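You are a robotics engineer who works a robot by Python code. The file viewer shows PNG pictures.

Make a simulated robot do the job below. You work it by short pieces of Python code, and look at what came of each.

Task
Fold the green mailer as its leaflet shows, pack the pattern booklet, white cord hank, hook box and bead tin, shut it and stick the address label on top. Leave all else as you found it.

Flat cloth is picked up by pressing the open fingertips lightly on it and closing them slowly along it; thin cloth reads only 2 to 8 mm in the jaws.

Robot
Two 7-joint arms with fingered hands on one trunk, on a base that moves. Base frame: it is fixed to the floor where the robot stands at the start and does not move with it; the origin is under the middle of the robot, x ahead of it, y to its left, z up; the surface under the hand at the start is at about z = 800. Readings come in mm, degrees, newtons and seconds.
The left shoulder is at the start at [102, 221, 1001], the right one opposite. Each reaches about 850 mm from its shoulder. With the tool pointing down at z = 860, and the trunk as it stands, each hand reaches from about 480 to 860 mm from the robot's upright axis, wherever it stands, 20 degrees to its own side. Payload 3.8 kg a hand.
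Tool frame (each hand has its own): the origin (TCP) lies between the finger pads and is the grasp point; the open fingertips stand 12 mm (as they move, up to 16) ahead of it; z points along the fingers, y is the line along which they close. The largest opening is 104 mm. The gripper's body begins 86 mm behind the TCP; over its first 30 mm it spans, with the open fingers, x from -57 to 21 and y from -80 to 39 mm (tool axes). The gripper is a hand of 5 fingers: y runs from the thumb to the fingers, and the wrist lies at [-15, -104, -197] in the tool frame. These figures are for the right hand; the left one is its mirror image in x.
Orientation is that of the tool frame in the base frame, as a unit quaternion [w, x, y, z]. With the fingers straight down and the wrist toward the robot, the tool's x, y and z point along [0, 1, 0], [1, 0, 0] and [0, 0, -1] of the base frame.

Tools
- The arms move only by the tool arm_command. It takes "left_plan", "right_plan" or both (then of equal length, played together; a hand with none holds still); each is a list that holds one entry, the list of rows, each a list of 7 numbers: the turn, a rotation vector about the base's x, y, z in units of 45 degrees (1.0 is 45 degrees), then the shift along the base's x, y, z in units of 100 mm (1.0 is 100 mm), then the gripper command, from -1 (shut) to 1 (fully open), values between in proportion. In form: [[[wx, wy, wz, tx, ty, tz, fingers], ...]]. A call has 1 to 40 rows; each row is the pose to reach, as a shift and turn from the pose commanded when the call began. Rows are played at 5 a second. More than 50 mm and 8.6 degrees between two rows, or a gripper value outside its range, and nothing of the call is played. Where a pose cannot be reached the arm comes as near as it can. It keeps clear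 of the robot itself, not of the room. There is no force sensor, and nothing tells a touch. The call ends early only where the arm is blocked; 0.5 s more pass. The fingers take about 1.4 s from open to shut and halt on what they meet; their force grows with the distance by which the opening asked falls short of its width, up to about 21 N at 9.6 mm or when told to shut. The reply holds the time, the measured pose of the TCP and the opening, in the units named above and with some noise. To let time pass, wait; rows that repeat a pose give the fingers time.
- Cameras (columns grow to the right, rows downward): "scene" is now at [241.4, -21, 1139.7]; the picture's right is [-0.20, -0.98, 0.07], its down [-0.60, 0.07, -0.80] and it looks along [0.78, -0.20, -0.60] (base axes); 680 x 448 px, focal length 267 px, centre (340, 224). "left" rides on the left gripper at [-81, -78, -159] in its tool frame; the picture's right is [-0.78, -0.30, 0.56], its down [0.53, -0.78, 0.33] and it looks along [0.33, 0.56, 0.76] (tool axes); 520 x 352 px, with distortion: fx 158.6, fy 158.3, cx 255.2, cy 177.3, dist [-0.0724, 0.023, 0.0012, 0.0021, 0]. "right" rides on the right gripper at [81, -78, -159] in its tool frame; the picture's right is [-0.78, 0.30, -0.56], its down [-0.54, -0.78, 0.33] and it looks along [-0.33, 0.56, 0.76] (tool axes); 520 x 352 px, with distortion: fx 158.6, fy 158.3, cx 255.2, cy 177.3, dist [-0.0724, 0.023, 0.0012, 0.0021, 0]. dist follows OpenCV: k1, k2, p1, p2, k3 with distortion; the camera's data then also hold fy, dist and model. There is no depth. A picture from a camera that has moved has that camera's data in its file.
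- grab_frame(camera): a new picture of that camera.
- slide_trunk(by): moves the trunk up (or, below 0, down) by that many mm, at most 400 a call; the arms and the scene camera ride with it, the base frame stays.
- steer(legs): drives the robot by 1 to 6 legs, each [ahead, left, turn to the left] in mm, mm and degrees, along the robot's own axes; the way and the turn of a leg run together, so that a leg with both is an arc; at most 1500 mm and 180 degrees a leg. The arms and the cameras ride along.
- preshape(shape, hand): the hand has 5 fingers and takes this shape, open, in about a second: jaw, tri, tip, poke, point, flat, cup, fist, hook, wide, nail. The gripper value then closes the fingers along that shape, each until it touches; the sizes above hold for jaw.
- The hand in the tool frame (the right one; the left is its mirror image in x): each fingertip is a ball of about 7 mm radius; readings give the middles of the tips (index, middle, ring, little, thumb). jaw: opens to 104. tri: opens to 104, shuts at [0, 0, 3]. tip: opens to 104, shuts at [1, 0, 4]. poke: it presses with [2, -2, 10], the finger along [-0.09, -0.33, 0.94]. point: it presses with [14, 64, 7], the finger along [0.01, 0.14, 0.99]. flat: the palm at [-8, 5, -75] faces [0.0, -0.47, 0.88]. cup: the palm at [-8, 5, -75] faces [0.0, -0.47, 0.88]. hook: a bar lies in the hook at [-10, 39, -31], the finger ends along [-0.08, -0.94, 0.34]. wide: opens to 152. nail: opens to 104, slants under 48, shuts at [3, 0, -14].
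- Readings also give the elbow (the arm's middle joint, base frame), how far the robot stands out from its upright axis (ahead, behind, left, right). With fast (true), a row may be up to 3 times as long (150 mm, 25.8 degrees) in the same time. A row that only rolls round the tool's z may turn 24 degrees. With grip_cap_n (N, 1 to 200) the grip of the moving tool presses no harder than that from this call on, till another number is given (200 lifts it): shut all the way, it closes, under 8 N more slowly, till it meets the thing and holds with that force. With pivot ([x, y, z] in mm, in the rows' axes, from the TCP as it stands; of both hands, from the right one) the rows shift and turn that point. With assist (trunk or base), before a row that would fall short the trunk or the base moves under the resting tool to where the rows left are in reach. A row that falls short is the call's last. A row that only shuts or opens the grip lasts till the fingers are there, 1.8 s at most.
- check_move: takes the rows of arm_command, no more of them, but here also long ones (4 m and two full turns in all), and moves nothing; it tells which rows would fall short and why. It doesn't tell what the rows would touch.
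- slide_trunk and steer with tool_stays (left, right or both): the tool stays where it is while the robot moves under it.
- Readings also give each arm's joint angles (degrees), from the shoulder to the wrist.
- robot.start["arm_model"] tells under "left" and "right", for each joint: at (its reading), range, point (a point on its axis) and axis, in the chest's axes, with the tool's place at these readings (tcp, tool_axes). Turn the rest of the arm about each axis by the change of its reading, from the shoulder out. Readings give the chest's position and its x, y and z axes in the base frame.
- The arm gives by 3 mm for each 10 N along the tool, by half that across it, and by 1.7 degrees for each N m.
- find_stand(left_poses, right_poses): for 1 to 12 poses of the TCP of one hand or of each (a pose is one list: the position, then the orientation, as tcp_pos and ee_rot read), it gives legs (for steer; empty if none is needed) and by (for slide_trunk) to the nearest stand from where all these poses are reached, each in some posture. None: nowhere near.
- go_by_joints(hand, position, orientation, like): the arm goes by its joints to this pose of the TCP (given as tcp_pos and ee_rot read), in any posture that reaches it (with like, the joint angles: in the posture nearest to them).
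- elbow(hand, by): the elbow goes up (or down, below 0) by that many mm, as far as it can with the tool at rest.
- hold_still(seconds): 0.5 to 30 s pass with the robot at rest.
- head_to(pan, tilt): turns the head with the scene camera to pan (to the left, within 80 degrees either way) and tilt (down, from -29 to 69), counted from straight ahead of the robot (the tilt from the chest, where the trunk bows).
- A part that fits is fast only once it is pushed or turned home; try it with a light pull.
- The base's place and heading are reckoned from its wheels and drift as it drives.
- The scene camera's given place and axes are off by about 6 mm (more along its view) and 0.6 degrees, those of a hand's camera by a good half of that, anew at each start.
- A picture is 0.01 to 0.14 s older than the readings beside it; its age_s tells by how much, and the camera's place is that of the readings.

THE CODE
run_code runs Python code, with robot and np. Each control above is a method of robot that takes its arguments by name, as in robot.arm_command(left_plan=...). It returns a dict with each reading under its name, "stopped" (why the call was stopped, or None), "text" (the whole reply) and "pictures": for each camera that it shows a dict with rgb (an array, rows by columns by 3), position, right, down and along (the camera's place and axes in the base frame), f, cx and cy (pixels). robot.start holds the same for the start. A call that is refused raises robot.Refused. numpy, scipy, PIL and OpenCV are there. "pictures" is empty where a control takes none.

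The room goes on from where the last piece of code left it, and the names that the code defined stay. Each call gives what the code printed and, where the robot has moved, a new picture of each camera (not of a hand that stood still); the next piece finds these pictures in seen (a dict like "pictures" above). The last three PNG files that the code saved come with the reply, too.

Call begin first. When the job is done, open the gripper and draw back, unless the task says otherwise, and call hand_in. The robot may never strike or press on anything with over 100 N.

Request:
begin()

```text
The code runs in /workdir/runs/start0.
clock: 0.0
left_tcp_pos: [568.8, 214.0, 1015.8]
left_ee_rot: [0.0, 0.707, 0.707, 0.0]
left_finger_gap: 103.7
left_shape: jaw
left_fingertips: [[-6.8, 58.2, 3.0], [11.2, 59.7, 3.7], [28.0, 59.6, 0.1], [42.9, 56.7, -19.0], [0.5, -59.6, 1.5]]
left_joint angles: [93.0, 39.4, -30.4, 106.2, 55.1, -115.2, 37.7]
left_elbow: [336.2, 395.0, 960.9]
right_tcp_pos: [515.8, -269.0, 1060.3]
right_ee_rot: [0.001, 0.707, 0.707, 0.0]
right_finger_gap: 103.9
right_shape: jaw
right_fingertips: [[6.3, 57.9, 2.7], [-10.4, 58.6, 4.2], [-28.6, 58.4, 0.2], [-42.7, 56.7, -18.9], [0.3, -59.0, 1.7]]
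right_joint angles: [11.3, 121.6, 38.7, 109.9, 107.9, -73.4, 38.6]
right_elbow: [146.1, -460.1, 1165.2]
trunk travel left (down, up): [-100.0, 356.0]
robot x, y, heading: [-2.1, 5.3, 0.0]
stands out: [645.0, 316.0, 474.0, 539.0]
chest position: [64.5, -0.3, 1013.6]
chest axes: [[0.9459, 0.0, -0.3246], [0.0, 1.0, 0.0], [0.3246, 0.0, 0.9459]]
head pan, tilt: [-12.3, 18.3]
at 0 s; pictures: scene, right, left
```

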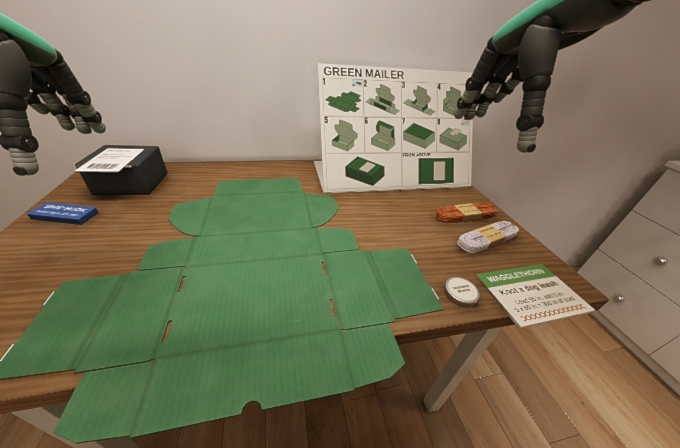

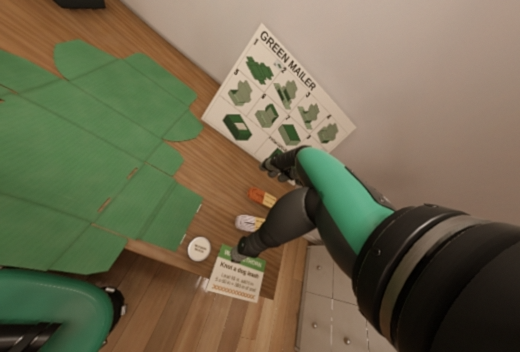

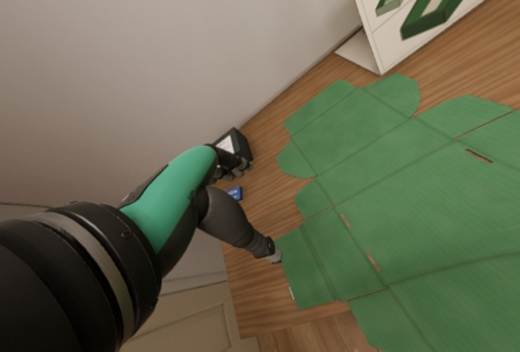

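```python
from PIL import Image
import cv2, time
print(robot.start.keys())
for k,p in robot.start['pictures'].items():
    print(k,{a:(b if a!='rgb' else b.shape) for a,b in p.items()})
print(robot.start['arm_model'])
p=robot.start['pictures']['scene']
im=Image.fromarray(p['rgb'])
im.crop((310,55,490,200)).resize((1260,1015),Image.LANCZOS).save('a.png')
im.resize((1700,1120),Image.LANCZOS).save('b.png')
print([m for m in dir(robot) if not m.startswith('_')])
```

```text
dict_keys(['stopped', 'text', 'clock', 'left_tcp_pos', 'left_ee_rot', 'left_finger_gap', 'left_shape', 'left_fingertips', 'left_joint angles', 'left_elbow', 'right_tcp_pos', 'right_ee_rot', 'right_finger_gap', 'right_shape', 'right_fingertips', 'right_joint angles', 'right_elbow', 'trunk travel left (down, up)', 'robot x, y, heading', 'stands out', 'chest position', 'chest axes', 'head pan, tilt', 'pictures', 'arm_model'])
scene {'position': array([ 241.4,  -21. , 1139.7]), 'right': array([-0.2009, -0.9772,  0.0689]), 'down': array([-0.599 ,  0.0669, -0.798 ]), 'along': array([ 0.7752, -0.2016, -0.5987]), 'f': 266.7, 'cx': 340.0, 'cy': 224.0, 'age_s': 0.042, 'rgb': (448, 680, 3)}
right {'position': array([ 437.1, -187.5, 1218.9]), 'right': array([ 0.2972, -0.7764,  0.5558]), 'down': array([-0.7768, -0.5351, -0.3321]), 'along': array([ 0.5552, -0.333 , -0.7621]), 'f': 158.6, 'cx': 255.2, 'cy': 177.3, 'fy': 158.3, 'dist': array([-0.0724,  0.023 ,  0.0012,  0.0021,  0.    ]), 'model': 'radial', 'age_s': 0.05, 'rgb': (352, 520, 3)}
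left {'position': array([ 491.8,  132.9, 1174.3]), 'right': array([-0.297 , -0.7766, -0.5555]), 'down': array([-0.777 ,  0.5348, -0.3322]), 'along': array([ 0.555 ,  0.3329, -0.7624]), 'f': 158.6, 'cx': 255.2, 'cy': 177.3, 'fy': 158.3, 'dist': array([-0.0724,  0.023 ,  0.0012,  0.0021,  0.    ]), 'model': 'radial', 'age_s': 0.044, 'rgb': (352, 520, 3)}
{'left': {'at': [93.0, 39.4, -30.42, 106.21, 55.07, -115.17, 37.66], 'range': [[-66.0, 170.0], [-23.0, 147.0], [-147.0, 147.0], [2.0, 144.0], [-164.0, 164.0], [-115.0, 115.0], [-172.0, 172.0]], 'point': [[39.6, 152.1, 0.2], [39.6, 221.1, 0.2], [107.2, 276.7, 3.7], [273.1, 394.9, 38.0], [302.4, 351.7, 133.7], [313.4, 228.4, 319.2], [359.0, 228.4, 288.4]], 'axis': [[0.0, -1.0, 0.0], [-0.0527, 0.0, 0.9986], [-0.7716, -0.6348, -0.0407], [0.5733, -0.6663, -0.4768], [-0.0492, 0.5529, -0.8318], [-0.3422, -0.7917, -0.506], [-0.8283, 0.0, 0.5603]], 'slides': [False, False, False, False, False, False, False], 'tcp': [476.2, 213.4, 166.5], 'tool_axes': [[-0.0001, 1.0, 0.0], [0.9459, 0.0001, 0.3243], [0.3243, 0.0, -0.9459]]}, 'right': {'at': [11.33, 121.58, 38.73, 109.88, 107.86, -73.45, 38.56], 'range': [[-66.0, 170.0], [-23.0, 147.0], [-147.0, 147.0], [2.0, 144.0], [-164.0, 164.0], [-115.0, 115.0], [-172.0, 172.0]], 'point': [[39.6, -152.1, 0.2], [39.6, -221.1, 0.2], [30.6, -295.7, 45.1], [29.0, -460.2, 170.1], [101.6, -417.8, 239.6], [247.9, -284.5, 342.4], [293.4, -284.5, 311.6]], 'axis': [[0.0, -1.0, 0.0], [-0.9805, 0.0, -0.1967], [-0.103, -0.8519, 0.5134], [-0.7442, 0.4085, 0.5285], [0.6557, 0.5978, 0.4612], [0.3496, -0.7818, 0.5163], [0.8283, 0.0004, -0.5603]], 'slides': [False, False, False, False, False, False, False], 'tcp': [410.6, -269.4, 189.7], 'tool_axes': [[-0.0005, 1.0, 0.0], [0.946, 0.0004, 0.3243], [0.3243, 0.0002,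 -0.946]]}}
['Refused', 'start']
at 0 s; pictures: a.png, b.png
```

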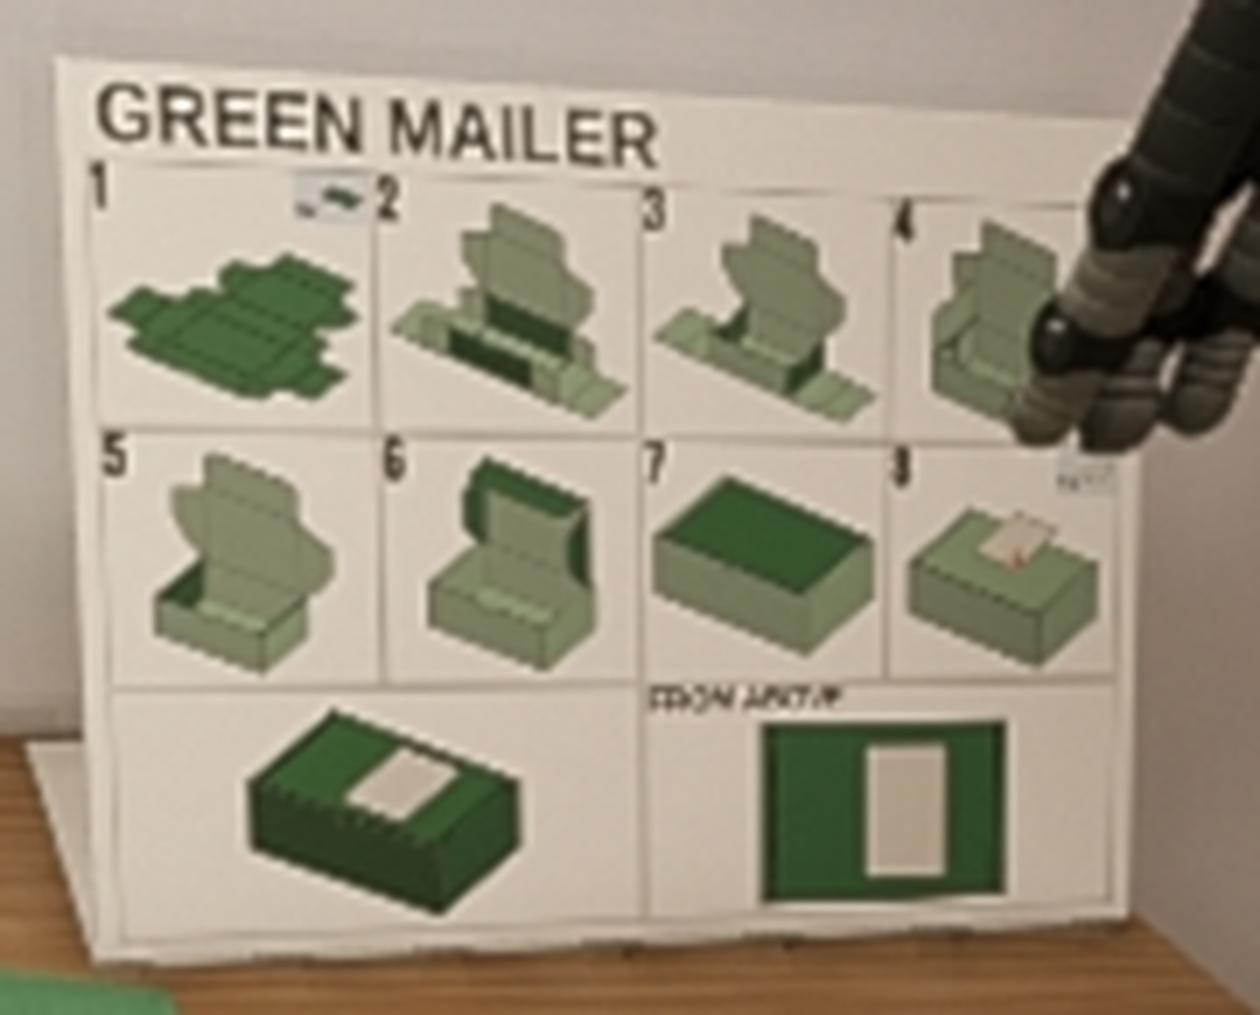

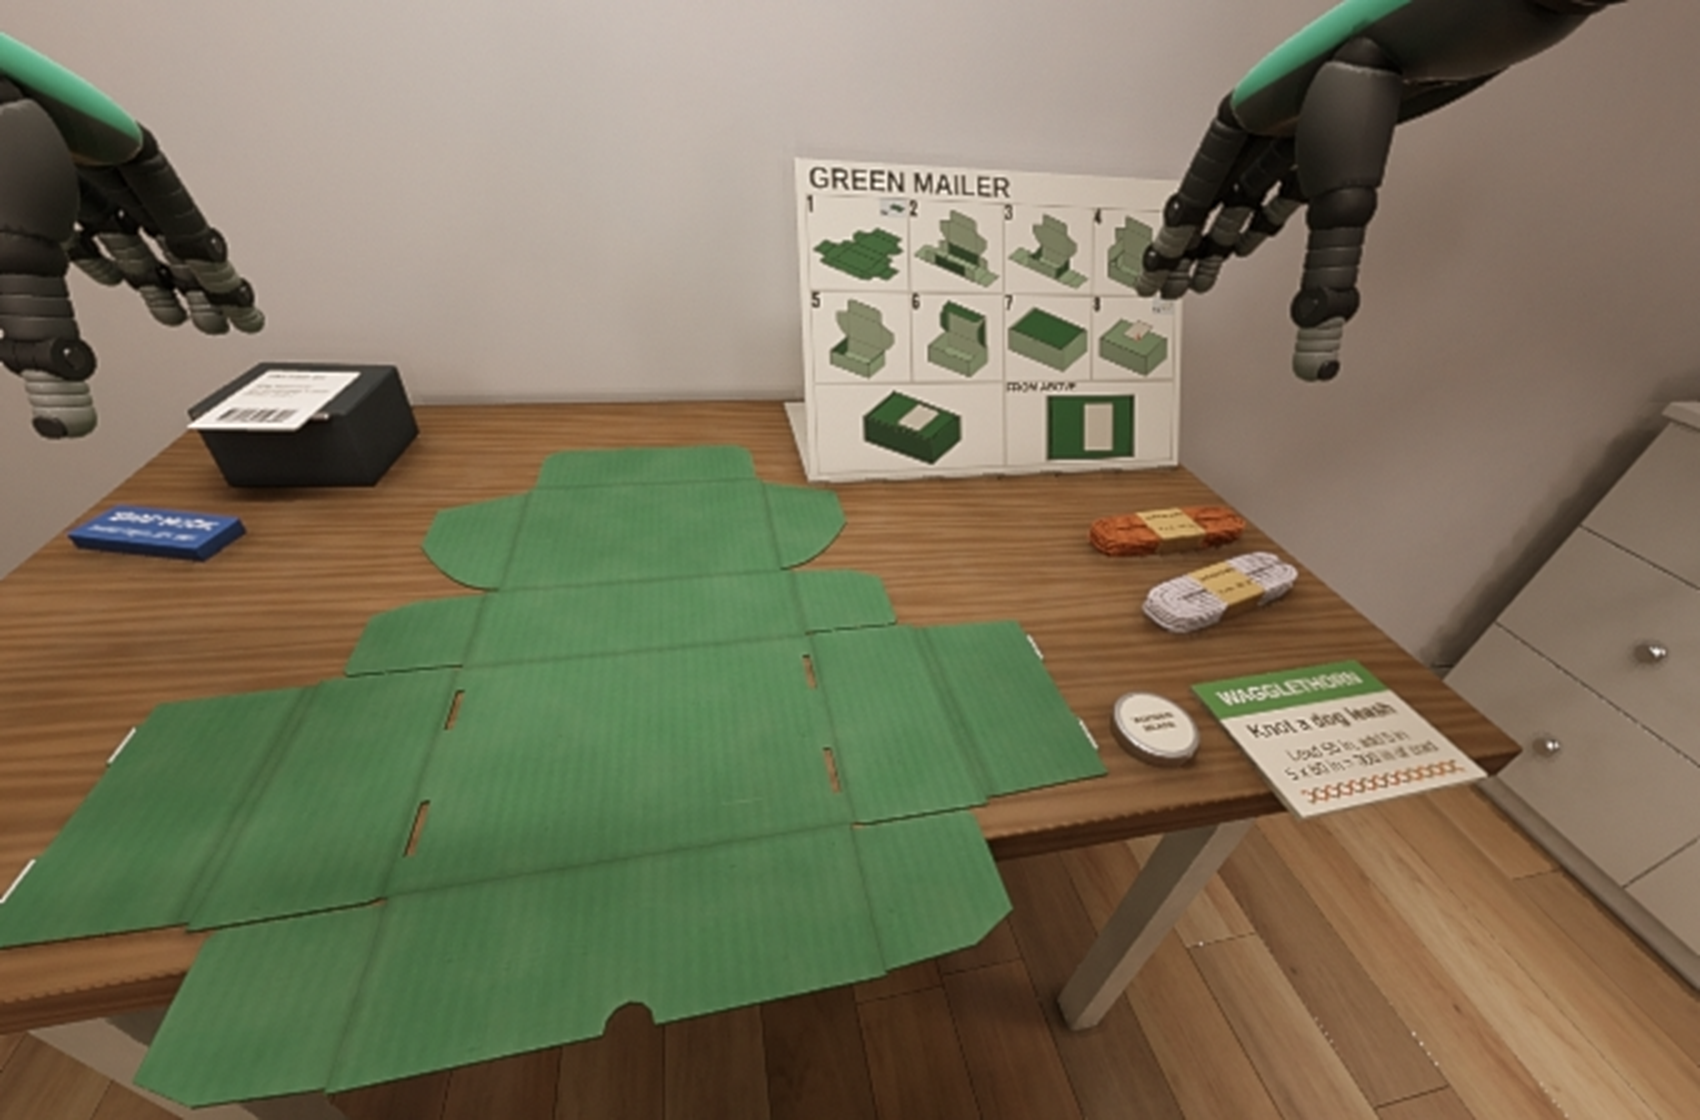

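```python
from scipy.spatial.transform import Rotation as R
from PIL import ImageDraw
def proj(p,X):
    X=np.asarray(X,float); d=X-p['position']
    z=d@p['along']; x=(d@p['right'])/z; y=(d@p['down'])/z
    if 'dist' in p:
        k1,k2,p1,p2,k3=p['dist']; r2=x*x+y*y
        s=1+k1*r2+k2*r2*r2+k3*r2**3
        x,y=x*s+2*p1*x*y+p2*(r2+2*x*x), y*s+p1*(r2+2*y*y)+2*p2*x*y
    u=p['cx']+p['f']*x; v=p['cy']+p.get('fy',p['f'])*y
    u=np.where(z>0,u,-1e4)
    return np.stack([u,v],-1)
def ray(p,u,v):
    x=(u-p['cx'])/p['f']; y=(v-p['cy'])/p.get('fy',p['f'])
    if 'dist' in p:
        k1,k2,p1,p2,k3=p['dist']; x0,y0=x,y
        for _ in range(30):
            r2=x*x+y*y; s=1+k1*r2+k2*r2*r2+k3*r2**3
            x=(x0-2*p1*x*y-p2*(r2+2*x*x))/s; y=(y0-p1*(r2+2*y*y)-2*p2*x*y)/s
    d=p['along']+x*p['right']+y*p['down']
    return d/np.linalg.norm(d)
def onz(p,u,v,z=800):
    d=ray(p,u,v); return p['position']+d*(z-p['position'][2])/d[2]
def tri(obs):
    A=np.zeros((3,3)); b=np.zeros(3)
    for p,u,v in obs:
        d=ray(p,u,v); M=np.eye(3)-np.outer(d,d); A+=M; b+=M@p['position']
    X=np.linalg.solve(A,b)
    return X,[round(float(np.linalg.norm(np.cross(X-p['position'],ray(p,u,v)))),1) for p,u,v in obs]
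def ortho(p,name,x0=250,x1=1050,y0=-600,y1=600,z=800,s=1.3,grid=50):
    H=int((x1-x0)*s); W=int((y1-y0)*s)
    yy=y1-(np.arange(W)+.5)/s; xx=x1-(np.arange(H)+.5)/s
    Y,X=np.meshgrid(yy,xx)
    uv=proj(p,np.stack([X,Y,np.full_like(X,z)],-1)).astype(np.float32)
    o=cv2.remap(p['rgb'],uv[...,0]-.5,uv[...,1]-.5,cv2.INTER_CUBIC)
    im=Image.fromarray(o); d=ImageDraw.Draw(im,'RGBA')
    if grid:
        for x in range(int(np.ceil(x0/grid))*grid,int(x1)+1,grid):
            d.line([(0,(x1-x)*s),(W,(x1-x)*s)],fill=(255,255,255,50)); d.text((2,(x1-x)*s),str(x),fill=(255,255,0,255))
        for y in range(int(np.ceil(y0/grid))*grid,int(y1)+1,grid):
            d.line([((y1-y)*s,0),((y1-y)*s,H)],fill=(255,255,255,50)); d.text(((y1-y)*s+2,2),str(y),fill=(255,255,0,255))
    if name: im.save(name)
    return im
def zoom(p,name,box=None,s=3,grid=20):
    im=Image.fromarray(p['rgb'])
    if box is None: box=(0,0,im.width,im.height)
    im=im.crop(box); im=im.resize((int(im.width*s),int(im.height*s)),Image.LANCZOS)
    d=ImageDraw.Draw(im,'RGBA')
    if grid:
        for u in range(int(np.ceil(box[0]/grid))*grid,box[2],grid):
            d.line([((u-box[0])*s,0),((u-box[0])*s,8)],fill=(255,255,0,255)); d.text(((u-box[0])*s+2,8),str(u),fill=(255,255,0,255))
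        for v in range(int(np.ceil(box[1]/grid))*grid,box[3],grid):
            d.line([(0,(v-box[1])*s),(8,(v-box[1])*s)],fill=(255,255,0,255)); d.text((10,(v-box[1])*s-4),str(v),fill=(255,255,0,255))
    if name: im.save(name)
    return im
P0=robot.start['pictures']
ortho(P0['scene'],'a.png')
ortho(P0['right'],'b.png',s=1)
ortho(P0['left'],'c.png',s=1)
```

```text
at 0 s; pictures: a.png, b.png, c.png
```

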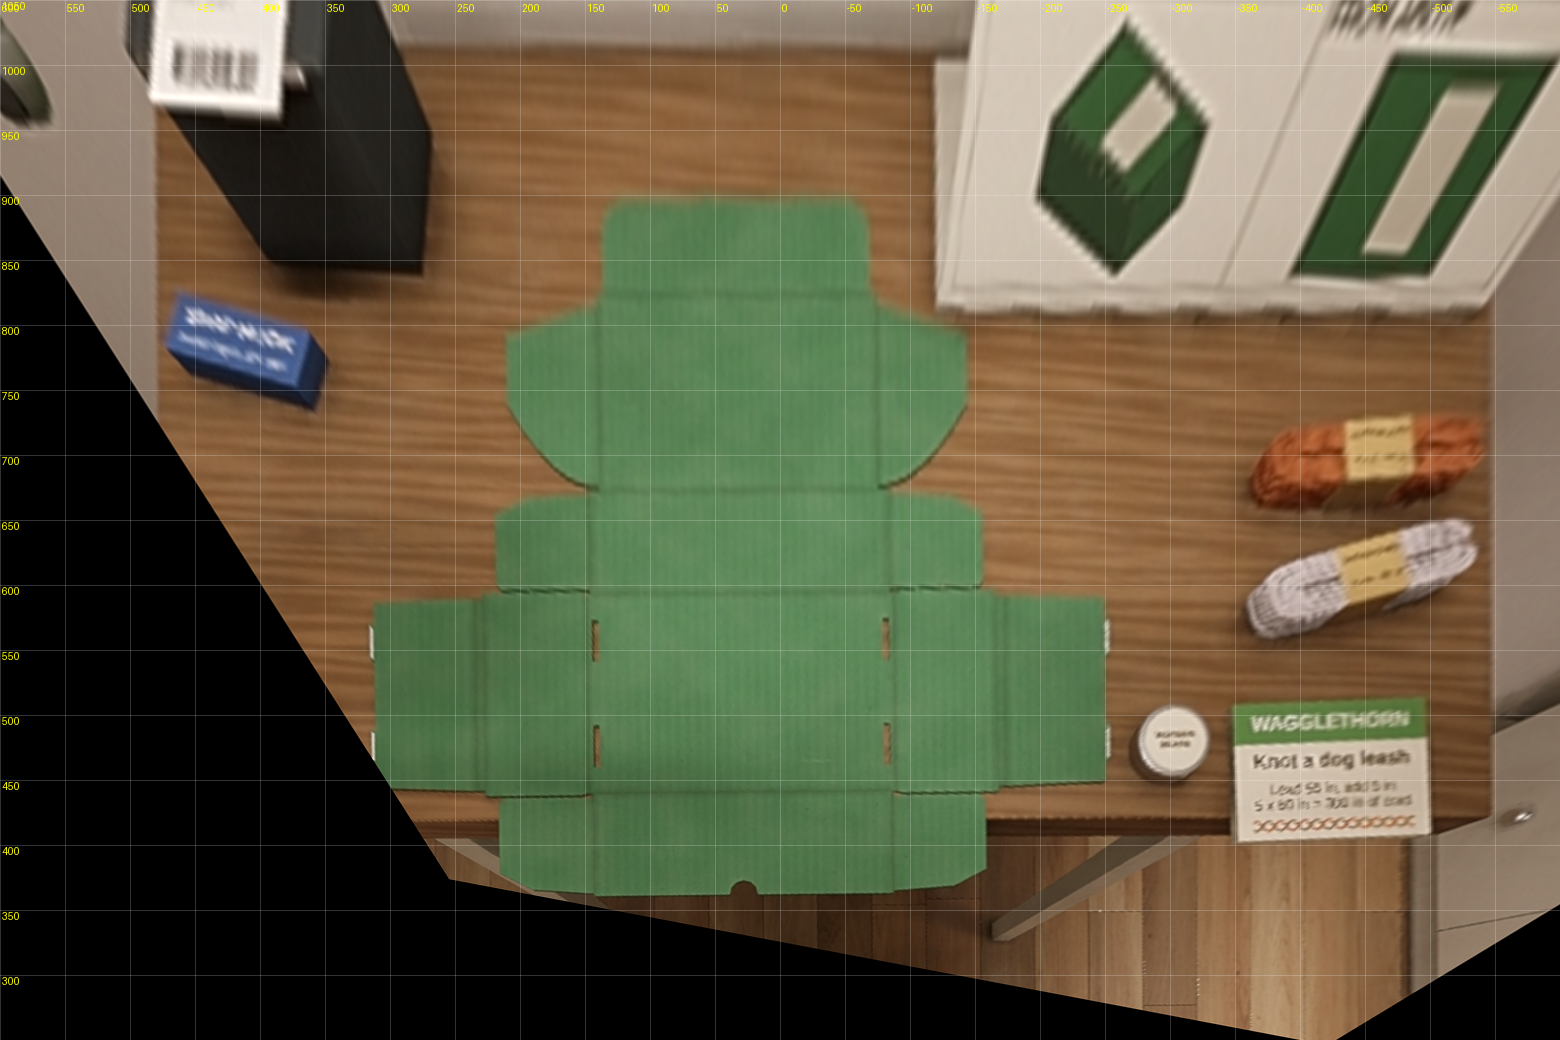

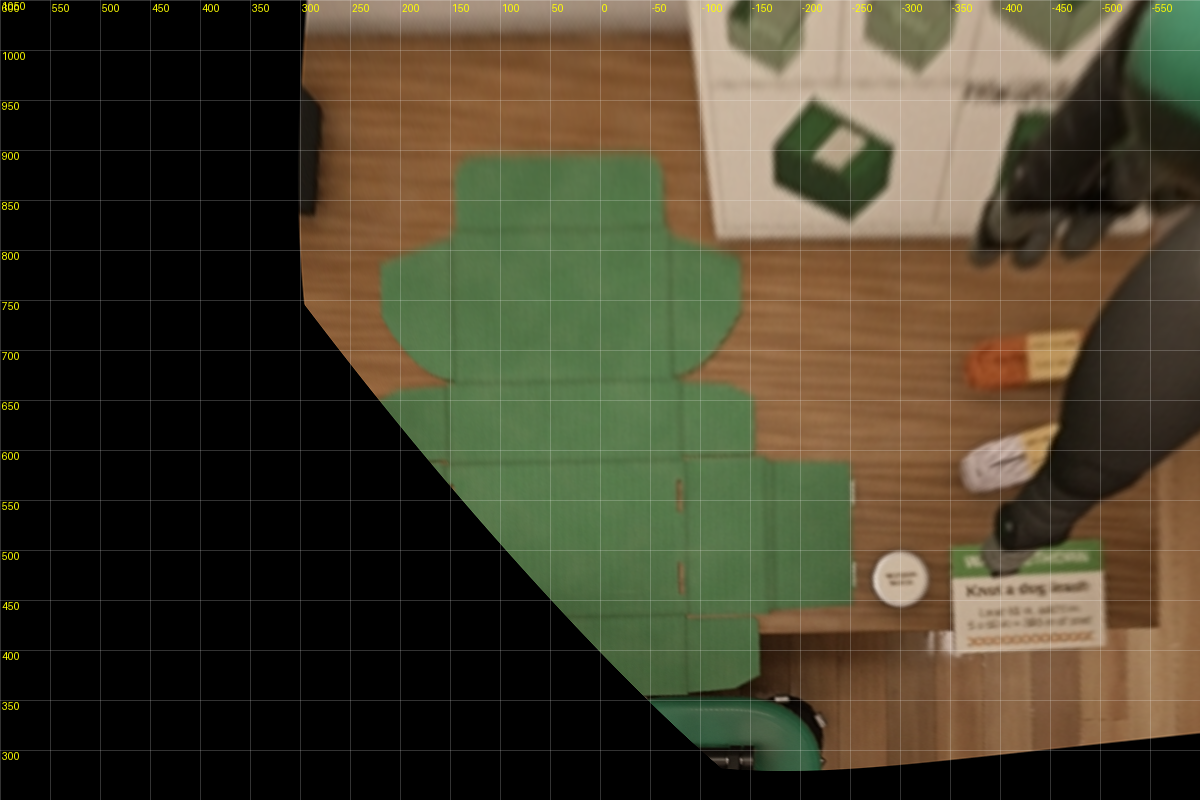

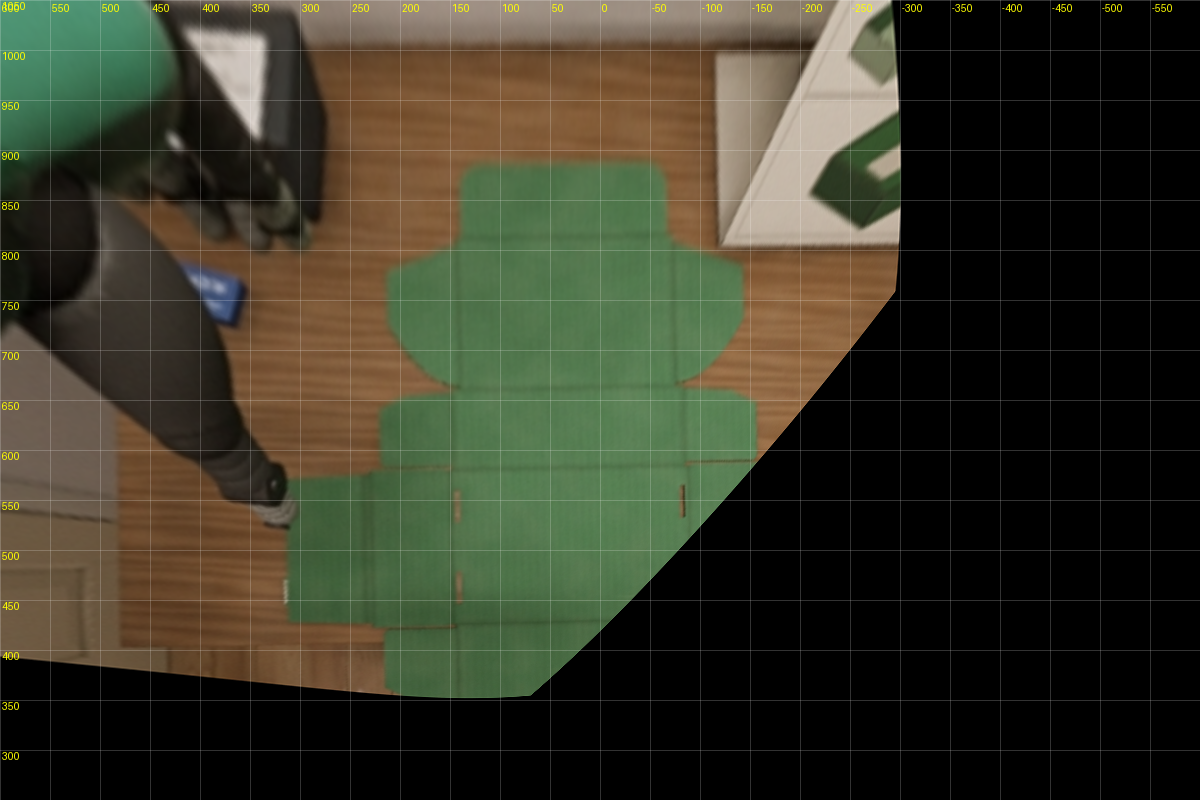

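```python
from scipy.spatial.transform import Slerp
np.set_printoptions(precision=1,suppress=True,linewidth=160)
def q2R(q): return R.from_quat([q[1],q[2],q[3],q[0]])
def R2q(r):
    q=r.as_quat(); return [float(q[3]),float(q[0]),float(q[1]),float(q[2])]
def unit(v): v=np.asarray(v,float); return v/np.linalg.norm(v)
def ori(z,y):
    z=unit(z); y=np.asarray(y,float); y=unit(y-z*(y@z)); return R.from_matrix(np.stack([np.cross(y,z),y,z],1))
DOWN=ori([0,0,-1],[1,0,0])
def Rx(a): return R.from_euler('x',a,degrees=True)
def Ry(a): return R.from_euler('y',a,degrees=True)
def Rz(a): return R.from_euler('z',a,degrees=True)
last=robot.start
cmd={h:[np.array(last[h+'_tcp_pos'],float),q2R(last[h+'_ee_rot']),1.0] for h in('left','right')}
def upd(r):
    global last
    last=r; return r
def sync(h):
    cmd[h][0]=np.array(last[h+'_tcp_pos'],float); cmd[h][1]=q2R(last[h+'_ee_rot'])
def status(hs=('left','right')):
    for h in hs:
        p=np.array(last[h+'_tcp_pos']); r=q2R(last[h+'_ee_rot'])
        print(h,p,'err',p-cmd[h][0],'rot err',np.degrees((r*cmd[h][1].inv()).as_rotvec()),'gap',last[h+'_finger_gap'],'q',np.array(last[h+'_joint angles']).round(0),'elb',np.array(last[h+'_elbow']).round(0))
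def _fill(h,wps):
    cur=list(cmd[h]); out=[]
    for w in wps:
        w=list(w)+[None]*(3-len(w))
        cur=[cur[0] if w[0] is None else np.array(w[0],float), cur[1] if w[1] is None else w[1], cur[2] if w[2] is None else float(w[2])]
        out.append(cur)
    return out
def interp(plans,step=25,astep=6,gstep=2):
    hs=list(plans); W={h:_fill(h,plans[h]) for h in hs}; n=max(len(W[h]) for h in hs)
    for h in hs: W[h]+= [W[h][-1]]*(n-len(W[h]))
    prev={h:list(cmd[h]) for h in hs}; seq={h:[] for h in hs}
    for i in range(n):
        k=1
        for h in hs:
            a,b=prev[h],W[h][i]
            k=max(k,int(np.ceil(np.linalg.norm(b[0]-a[0])/step-1e-6)),int(np.ceil(np.degrees((b[1]*a[1].inv()).magnitude())/astep-1e-6)),int(np.ceil(abs(b[2]-a[2])/gstep-1e-6)))
        for h in hs:
            a,b=prev[h],W[h][i]; rv=(b[1]*a[1].inv()).as_rotvec()
            for j in range(1,k+1):
                t=j/k; seq[h].append([a[0]+(b[0]-a[0])*t,R.from_rotvec(rv*t)*a[1],a[2]+(b[2]-a[2])*t])
            prev[h]=b
    return seq
def rows(h,seq):
    p0,r0,_=cmd[h]
    return [[float(v) for v in list(np.degrees((r*r0.inv()).as_rotvec())/45)+list((p-p0)/100)+[np.clip(g,-1,1)]] for p,r,g in seq]
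def play(left=None,right=None,step=25,astep=6,gstep=2,quiet=False,**kw):
    plans={h:w for h,w in(('left',left),('right',right)) if w is not None}
    seq=interp(plans,step,astep,gstep); n=len(next(iter(seq.values()))); i=0
    while i<n:
        j=min(n,i+40)
        while j>i+1 and any(np.degrees((s[1]*cmd[h][1].inv()).magnitude())>170 for h in seq for s in seq[h][i:j]): j-=1
        r=upd(robot.arm_command(**{h+'_plan':[rows(h,seq[h][i:j])] for h in seq},**kw))
        for h in seq: cmd[h]=list(seq[h][j-1])
        if r['stopped']:
            print('STOPPED:',r['stopped']); print(r['text'][:600]); status(list(seq))
            for h in seq: sync(h)
            return False
        i=j
    if not quiet: status(list(seq))
    return True
def check(left=None,right=None):
    plans={h:w for h,w in(('left',left),('right',right)) if w is not None}
    W={h:_fill(h,plans[h]) for h in plans}
    r=robot.check_move(**{h+'_plan':[rows(h,W[h])] for h in W}); print(r['text']); return r
def snap(c='scene'):
    r=upd(robot.grab_frame(camera=c)); return r['pictures'][c]
def head(pan,tilt):
    r=upd(robot.head_to(pan=pan,tilt=tilt)); return r
print(tri([(P0['scene'],318.5,63.5),(P0['right'],263,23)]))
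check(right=[([630,-330,960],)])
```

```text
(array([ 961.1, -120.7, 1065.5]), [3.9, 3.9])
every row is in reach
right fingertips at the last pose, as now bent (base frame): [[687.0, -324.0, 957.0], [688.0, -341.0, 956.0], [688.0, -358.0, 960.0], [686.0, -373.0, 979.0], [570.0, -330.0, 958.0]]
at 0 s; pictures: scene
```

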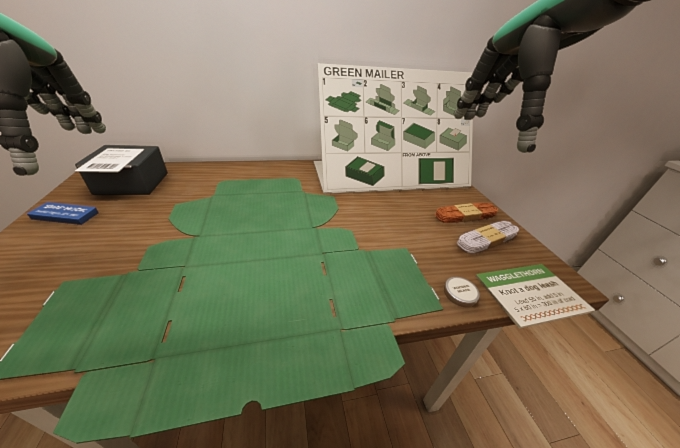

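```python
play(right=[([600,-300,1000],None,-1),([760,-300,900],None,-1)])
p=snap('right'); L1=p
zoom(p,'a.png',s=3,grid=0)
```

```text
right [ 757.5 -299.8  904.3] err [-2.5  0.2  4.3] rot err [ 0.   0.2 -0. ] gap 3.1 q [-42. 144.  53.  60. 108. -51.  19.] elb [ 328. -375. 1108.]
at 3 s; pictures: scene, right, a.png
```

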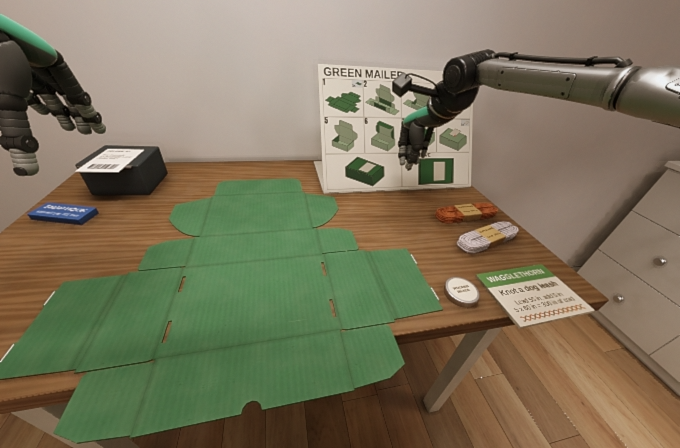

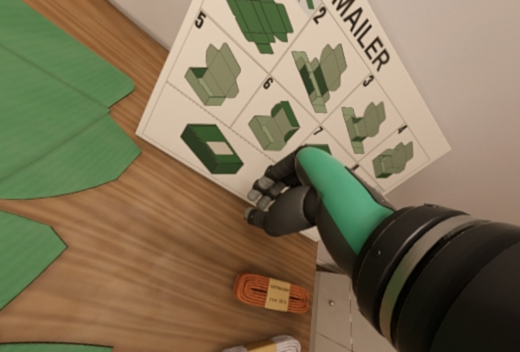

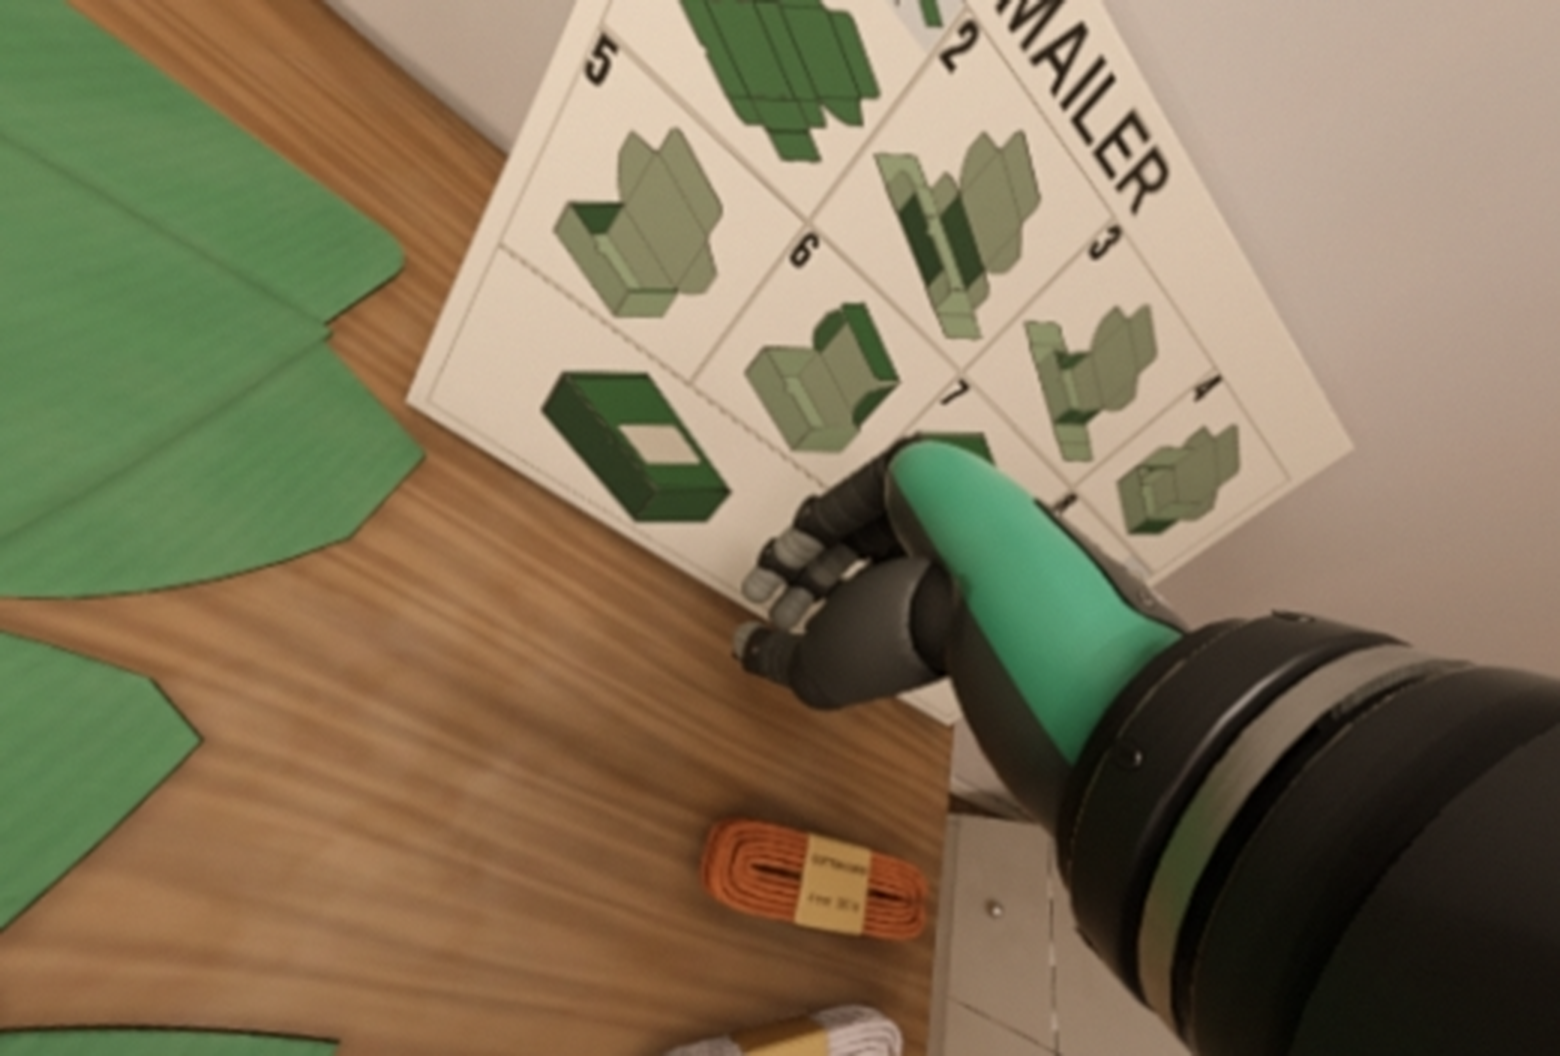

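```python
status(['right'])
def planeview(p,O,U,V,w,h,s=3,name=None):
    a=(np.arange(int(w*s))+.5)/s; b=(np.arange(int(h*s))+.5)/s
    A,B=np.meshgrid(a,b); X=np.array(O)+A[...,None]*np.array(U)+B[...,None]*np.array(V)
    uv=proj(p,X).astype(np.float32)
    im=Image.fromarray(cv2.remap(p['rgb'],uv[...,0]-.5,uv[...,1]-.5,cv2.INTER_CUBIC))
    if name: im.save(name)
    return im
play(right=[([800,-290,975],None,-1)])
L2=snap('right')
play(right=[([790,-400,960],None,-1),([785,-500,930],None,-1)])
L3=snap('right')
O=[968,-110,1078];U=[0,-1,0];V=[-.495,0,-.869]
planeview(L2,O,U,V,450,330,3.3,'a.png');planeview(L3,O,U,V,450,330,3.3,'b.png')
```

```text
Traceback (most recent call last):
  File "code5", line 2, in <module>
    status(['right'])
    ~~~~~~^^^^^^^^^^^
  File "code3", line 23, in status
    p=np.array(last[h+'_tcp_pos']); r=q2R(last[h+'_ee_rot'])
               ~~~~^^^^^^^^^^^^^^
KeyError: 'right_tcp_pos'
at 3 s; pictures: none, as the robot has not moved
```

```python
print(last.keys(), last['text'])
last=dict(robot.start)
def upd(r):
    last.update(r); return r
def wait(s=0.5): return upd(robot.hold_still(seconds=s))
wait(); status()
def planeview(p,O,U,V,w,h,s=3,name=None):
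    a=(np.arange(int(w*s))+.5)/s; b=(np.arange(int(h*s))+.5)/s
    A,B=np.meshgrid(a,b); X=np.array(O)+A[...,None]*np.array(U)+B[...,None]*np.array(V)
    uv=proj(p,X).astype(np.float32)
    im=Image.fromarray(cv2.remap(p['rgb'],uv[...,0]-.5,uv[...,1]-.5,cv2.INTER_CUBIC))
    if name: im.save(name)
    return im
play(right=[([790,-290,975],None,-1)])
L2=snap('right')
play(right=[([780,-400,960],None,-1),([750,-490,930],None,-1)])
L3=snap('right')
O=[968,-110,1078];U=[0,-1,0];V=[-.495,0,-.869]
planeview(L2,O,U,V,450,330,3.3,'a.png');planeview(L3,O,U,V,450,330,3.3,'b.png')
```

```text
dict_keys(['stopped', 'text', 'taken', 'pictures']) taken
left [ 568.7  214.2 1015.6] err [-0.1  0.2 -0.2] rot err [0.  0.2 0. ] gap 103.7 q [  93.   39.  -30.  106.   55. -115.   38.] elb [336. 395. 961.]
right [ 757.8 -299.8  903.9] err [-2.2  0.2  3.9] rot err [ 0.   0.2 -0. ] gap 0.0 q [-42. 144.  53.  60. 108. -51.  19.] elb [ 328. -375. 1108.]
right [ 775.  -295.9  944. ] err [-15.   -5.9 -31. ] rot err [-0.   0.2  0.2] gap 0.0 q [-54. 146.  85.  47.  89. -66.  14.] elb [ 353. -355. 1069.]
right [ 736.1 -495.3  896.5] err [-13.9  -5.3 -33.5] rot err [-0.   0.2  0.2] gap 0.0 q [-57. 133.  82.  35. 102. -63. -14.] elb [ 318. -413. 1046.]
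at 9 s; pictures: scene, right, a.png, b.png
```

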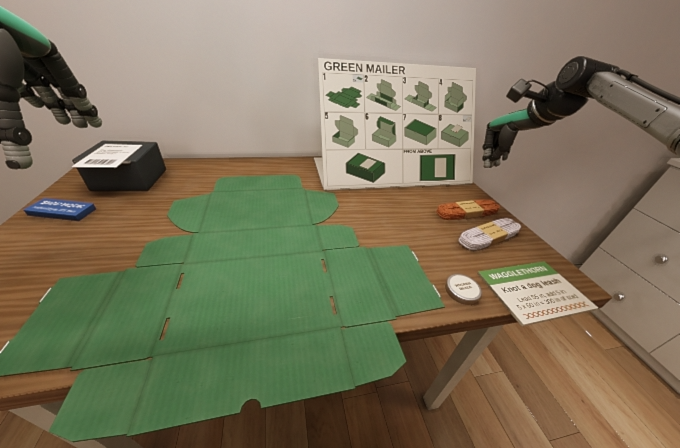

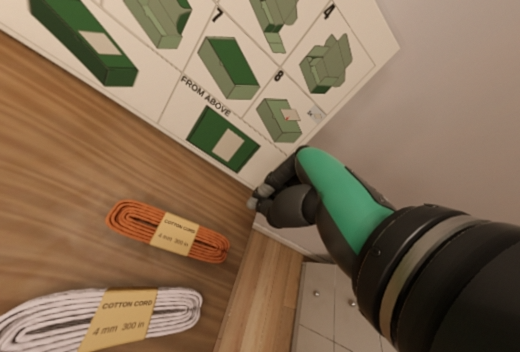

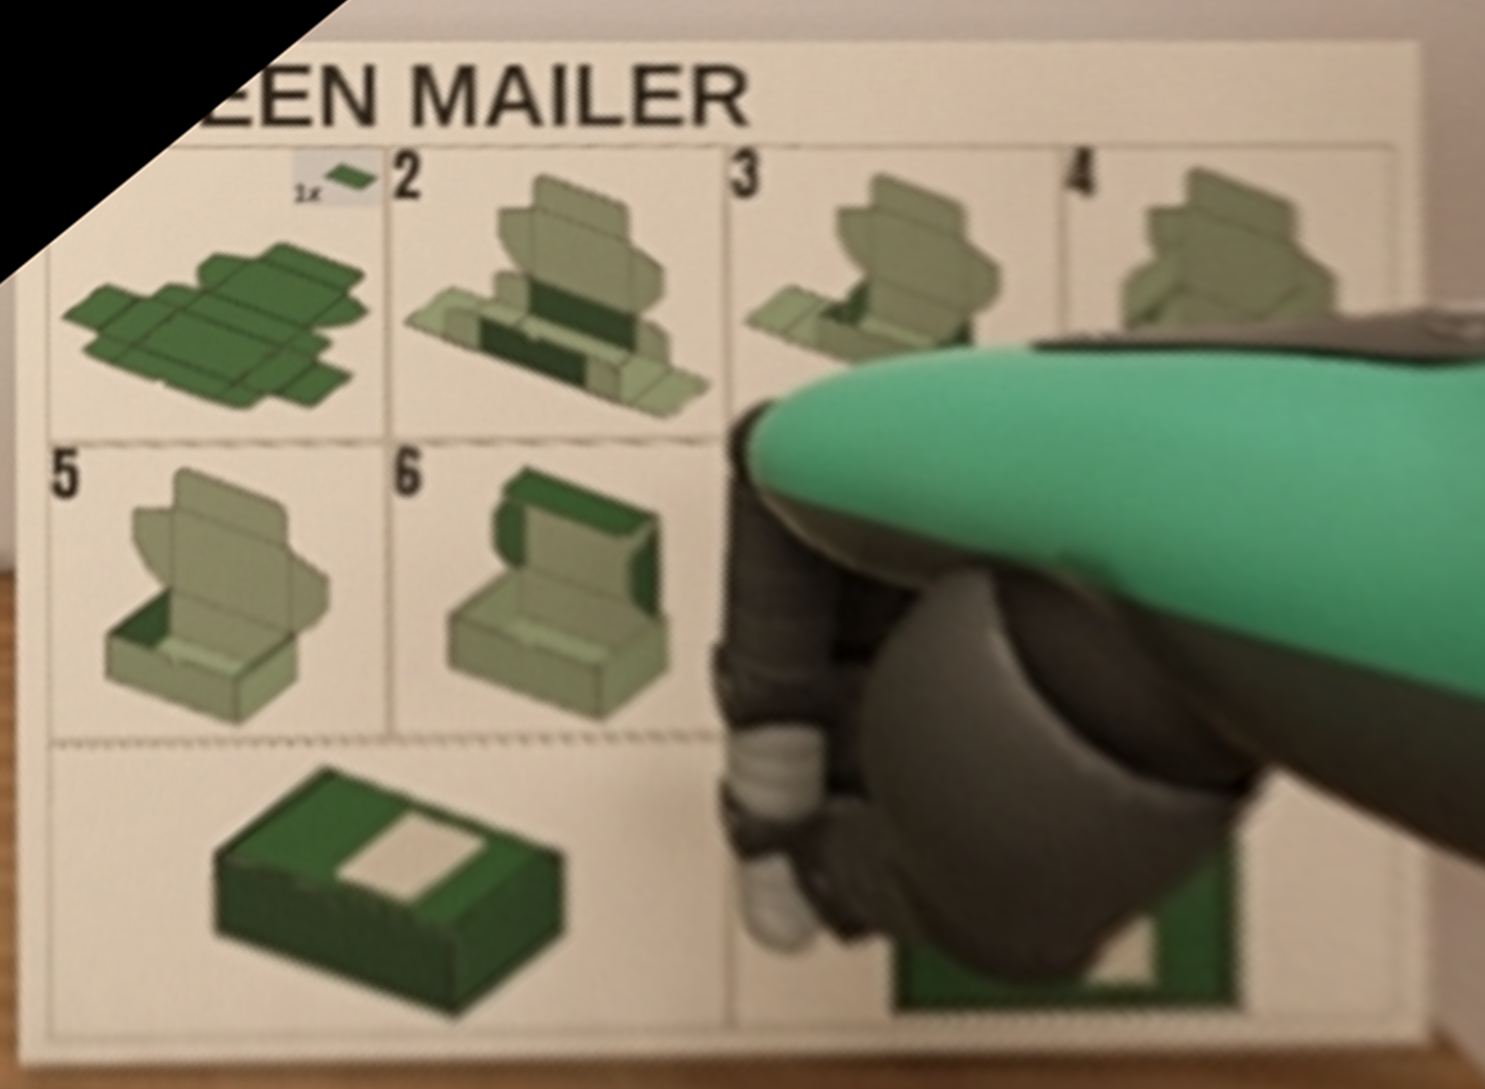

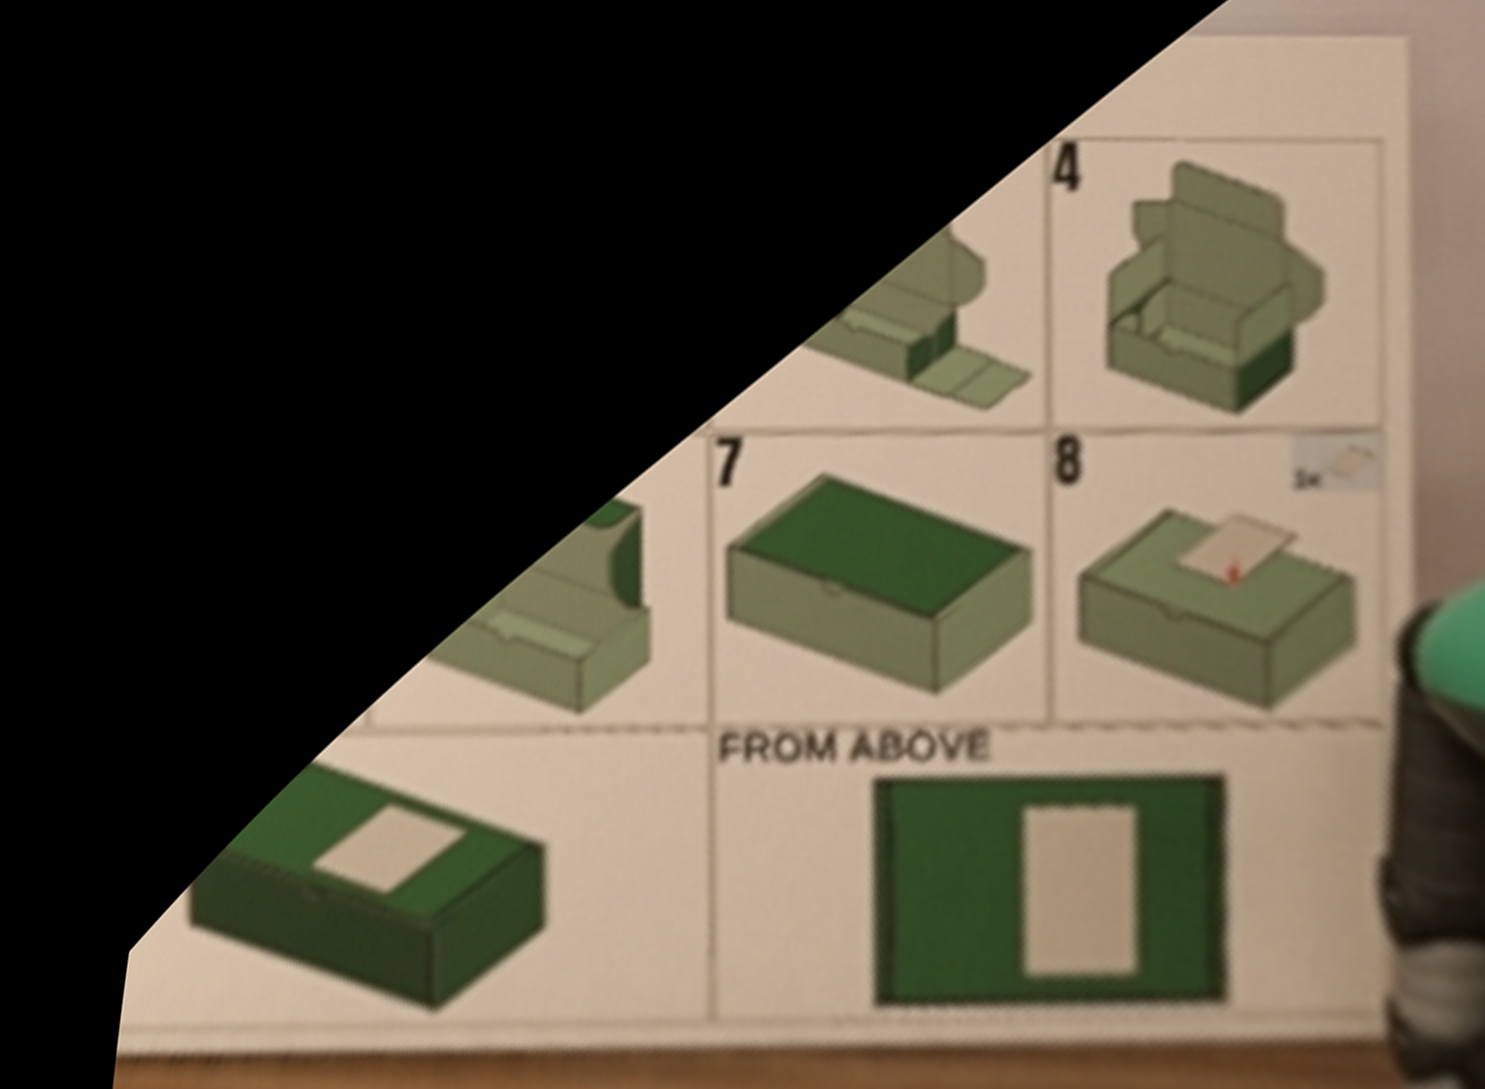

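```python
wait(); sync('right')
r=robot.arm_command(right_plan=[[[0,0,0,-.2*i,.15*i,.12*i,-1] for i in range(1,11)]]); upd(r)
print(r['text']); print([k for k in r if k not in robot.start])
wait(); sync('right'); status()
AM=robot.start['arm_model']
def fk(h,q,full=False):
    m=AM[h]; Rm=np.eye(3); t=np.zeros(3); pts=[];axs=[]
    for i in range(7):
        a=unit(m['axis'][i]); p=np.array(m['point'][i])
        pts.append(Rm@p+t); axs.append(Rm@a)
        Ri=R.from_rotvec(a*np.radians(q[i]-m['at'][i])).as_matrix()
        t=t+Rm@(p-Ri@p); Rm=Rm@Ri
    P=Rm@np.array(m['tcp'])+t; T=Rm@np.array(m['tool_axes']).T
    return (P,T,np.array(pts),np.array(axs)) if full else (P,T)
def chest(): return np.array(last['chest position']),np.array(last['chest axes']).T
for h in('left','right'):
    P,T,pts,_=fk(h,last[h+'_joint angles'],True); c,C=chest(); print(C@P+c,last[h+'_tcp_pos'],(pts@C.T+c))
```

```text
clock: 11.9
left_tcp_pos: [568.6, 214.3, 1015.6]
left_ee_rot: [-0.001, 0.707, 0.707, -0.001]
left_finger_gap: 103.7
left_shape: jaw
left_fingertips: [[-6.8, 58.2, 3.0], [11.2, 59.7, 3.7], [28.0, 59.6, 0.1], [42.9, 56.7, -19.0], [0.5, -59.6, 1.5]]
left_joint angles: [92.9, 39.4, -30.4, 106.2, 55.1, -115.1, 37.6]
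left_elbow: [335.2, 392.6, 960.3]
right_tcp_pos: [534.2, -348.8, 1018.5]
right_ee_rot: [0.001, 0.707, 0.708, 0.001]
right_finger_gap: 0.0
right_shape: jaw
right_fingertips: [[3.9, -0.4, 1.5], [-12.4, 4.7, 3.5], [-27.2, 4.0, -0.1], [-42.9, 5.5, -11.6], [-4.2, 5.2, -1.4]]
right_joint angles: [-29.4, 102.7, 80.6, 107.1, 89.6, -85.0, 29.6]
right_elbow: [170.7, -501.5, 1056.6]
right joints allow a turn about the tool's z of: [110.0, -110.0]
trunk travel left (down, up): [-100.0, 356.0]
robot x, y, heading: [-2.1, 5.3, 0.0]
stands out: [645.0, 316.0, 474.0, 566.0]
chest position: [65.4, 0.1, 1014.6]
chest axes: [[0.946, 0.0, -0.3241], [0.0, 1.0, -0.0001], [0.3241, 0.0001, 0.946]]
head pan, tilt: [-12.3, 18.3]
["right joints allow a turn about the tool's z of"]
left [ 568.7  214.2 1015.6] err [-0.1  0.2 -0.2] rot err [0. 0. 0.] gap 103.7 q [  93.   39.  -30.  106.   55. -115.   38.] elb [335. 393. 960.]
right [ 534.  -348.6 1018.3] err [0. 0. 0.] rot err [0. 0. 0.] gap 0.0 q [-29. 103.  81. 107.  90. -85.  30.] elb [ 175. -499. 1060.]
[ 570.3  213.5 1017.2] [568.7, 214.2, 1015.6] [[ 103.   152.1 1002. ]
 [ 103.   221.1 1002. ]
 [ 168.1  276.7  983.2]
 [ 336.1  394.9  961.6]
 [ 395.   351.7 1042.6]
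 [ 465.8  228.5 1214.4]
 [ 499.   228.5 1170.5]]
[ 535.1 -348.4 1019.8] [534.0, -348.6, 1018.3] [[ 103.  -152.1 1002. ]
 [ 103.  -221.1 1002. ]
 [ 117.4 -306.5 1014.7]
 [ 175.3 -499.6 1060. ]
 [ 265.1 -473.5 1116.2]
 [ 430.9 -363.7 1217.1]
 [ 463.9 -363.6 1173.2]]
at 12 s; pictures: scene, right
```

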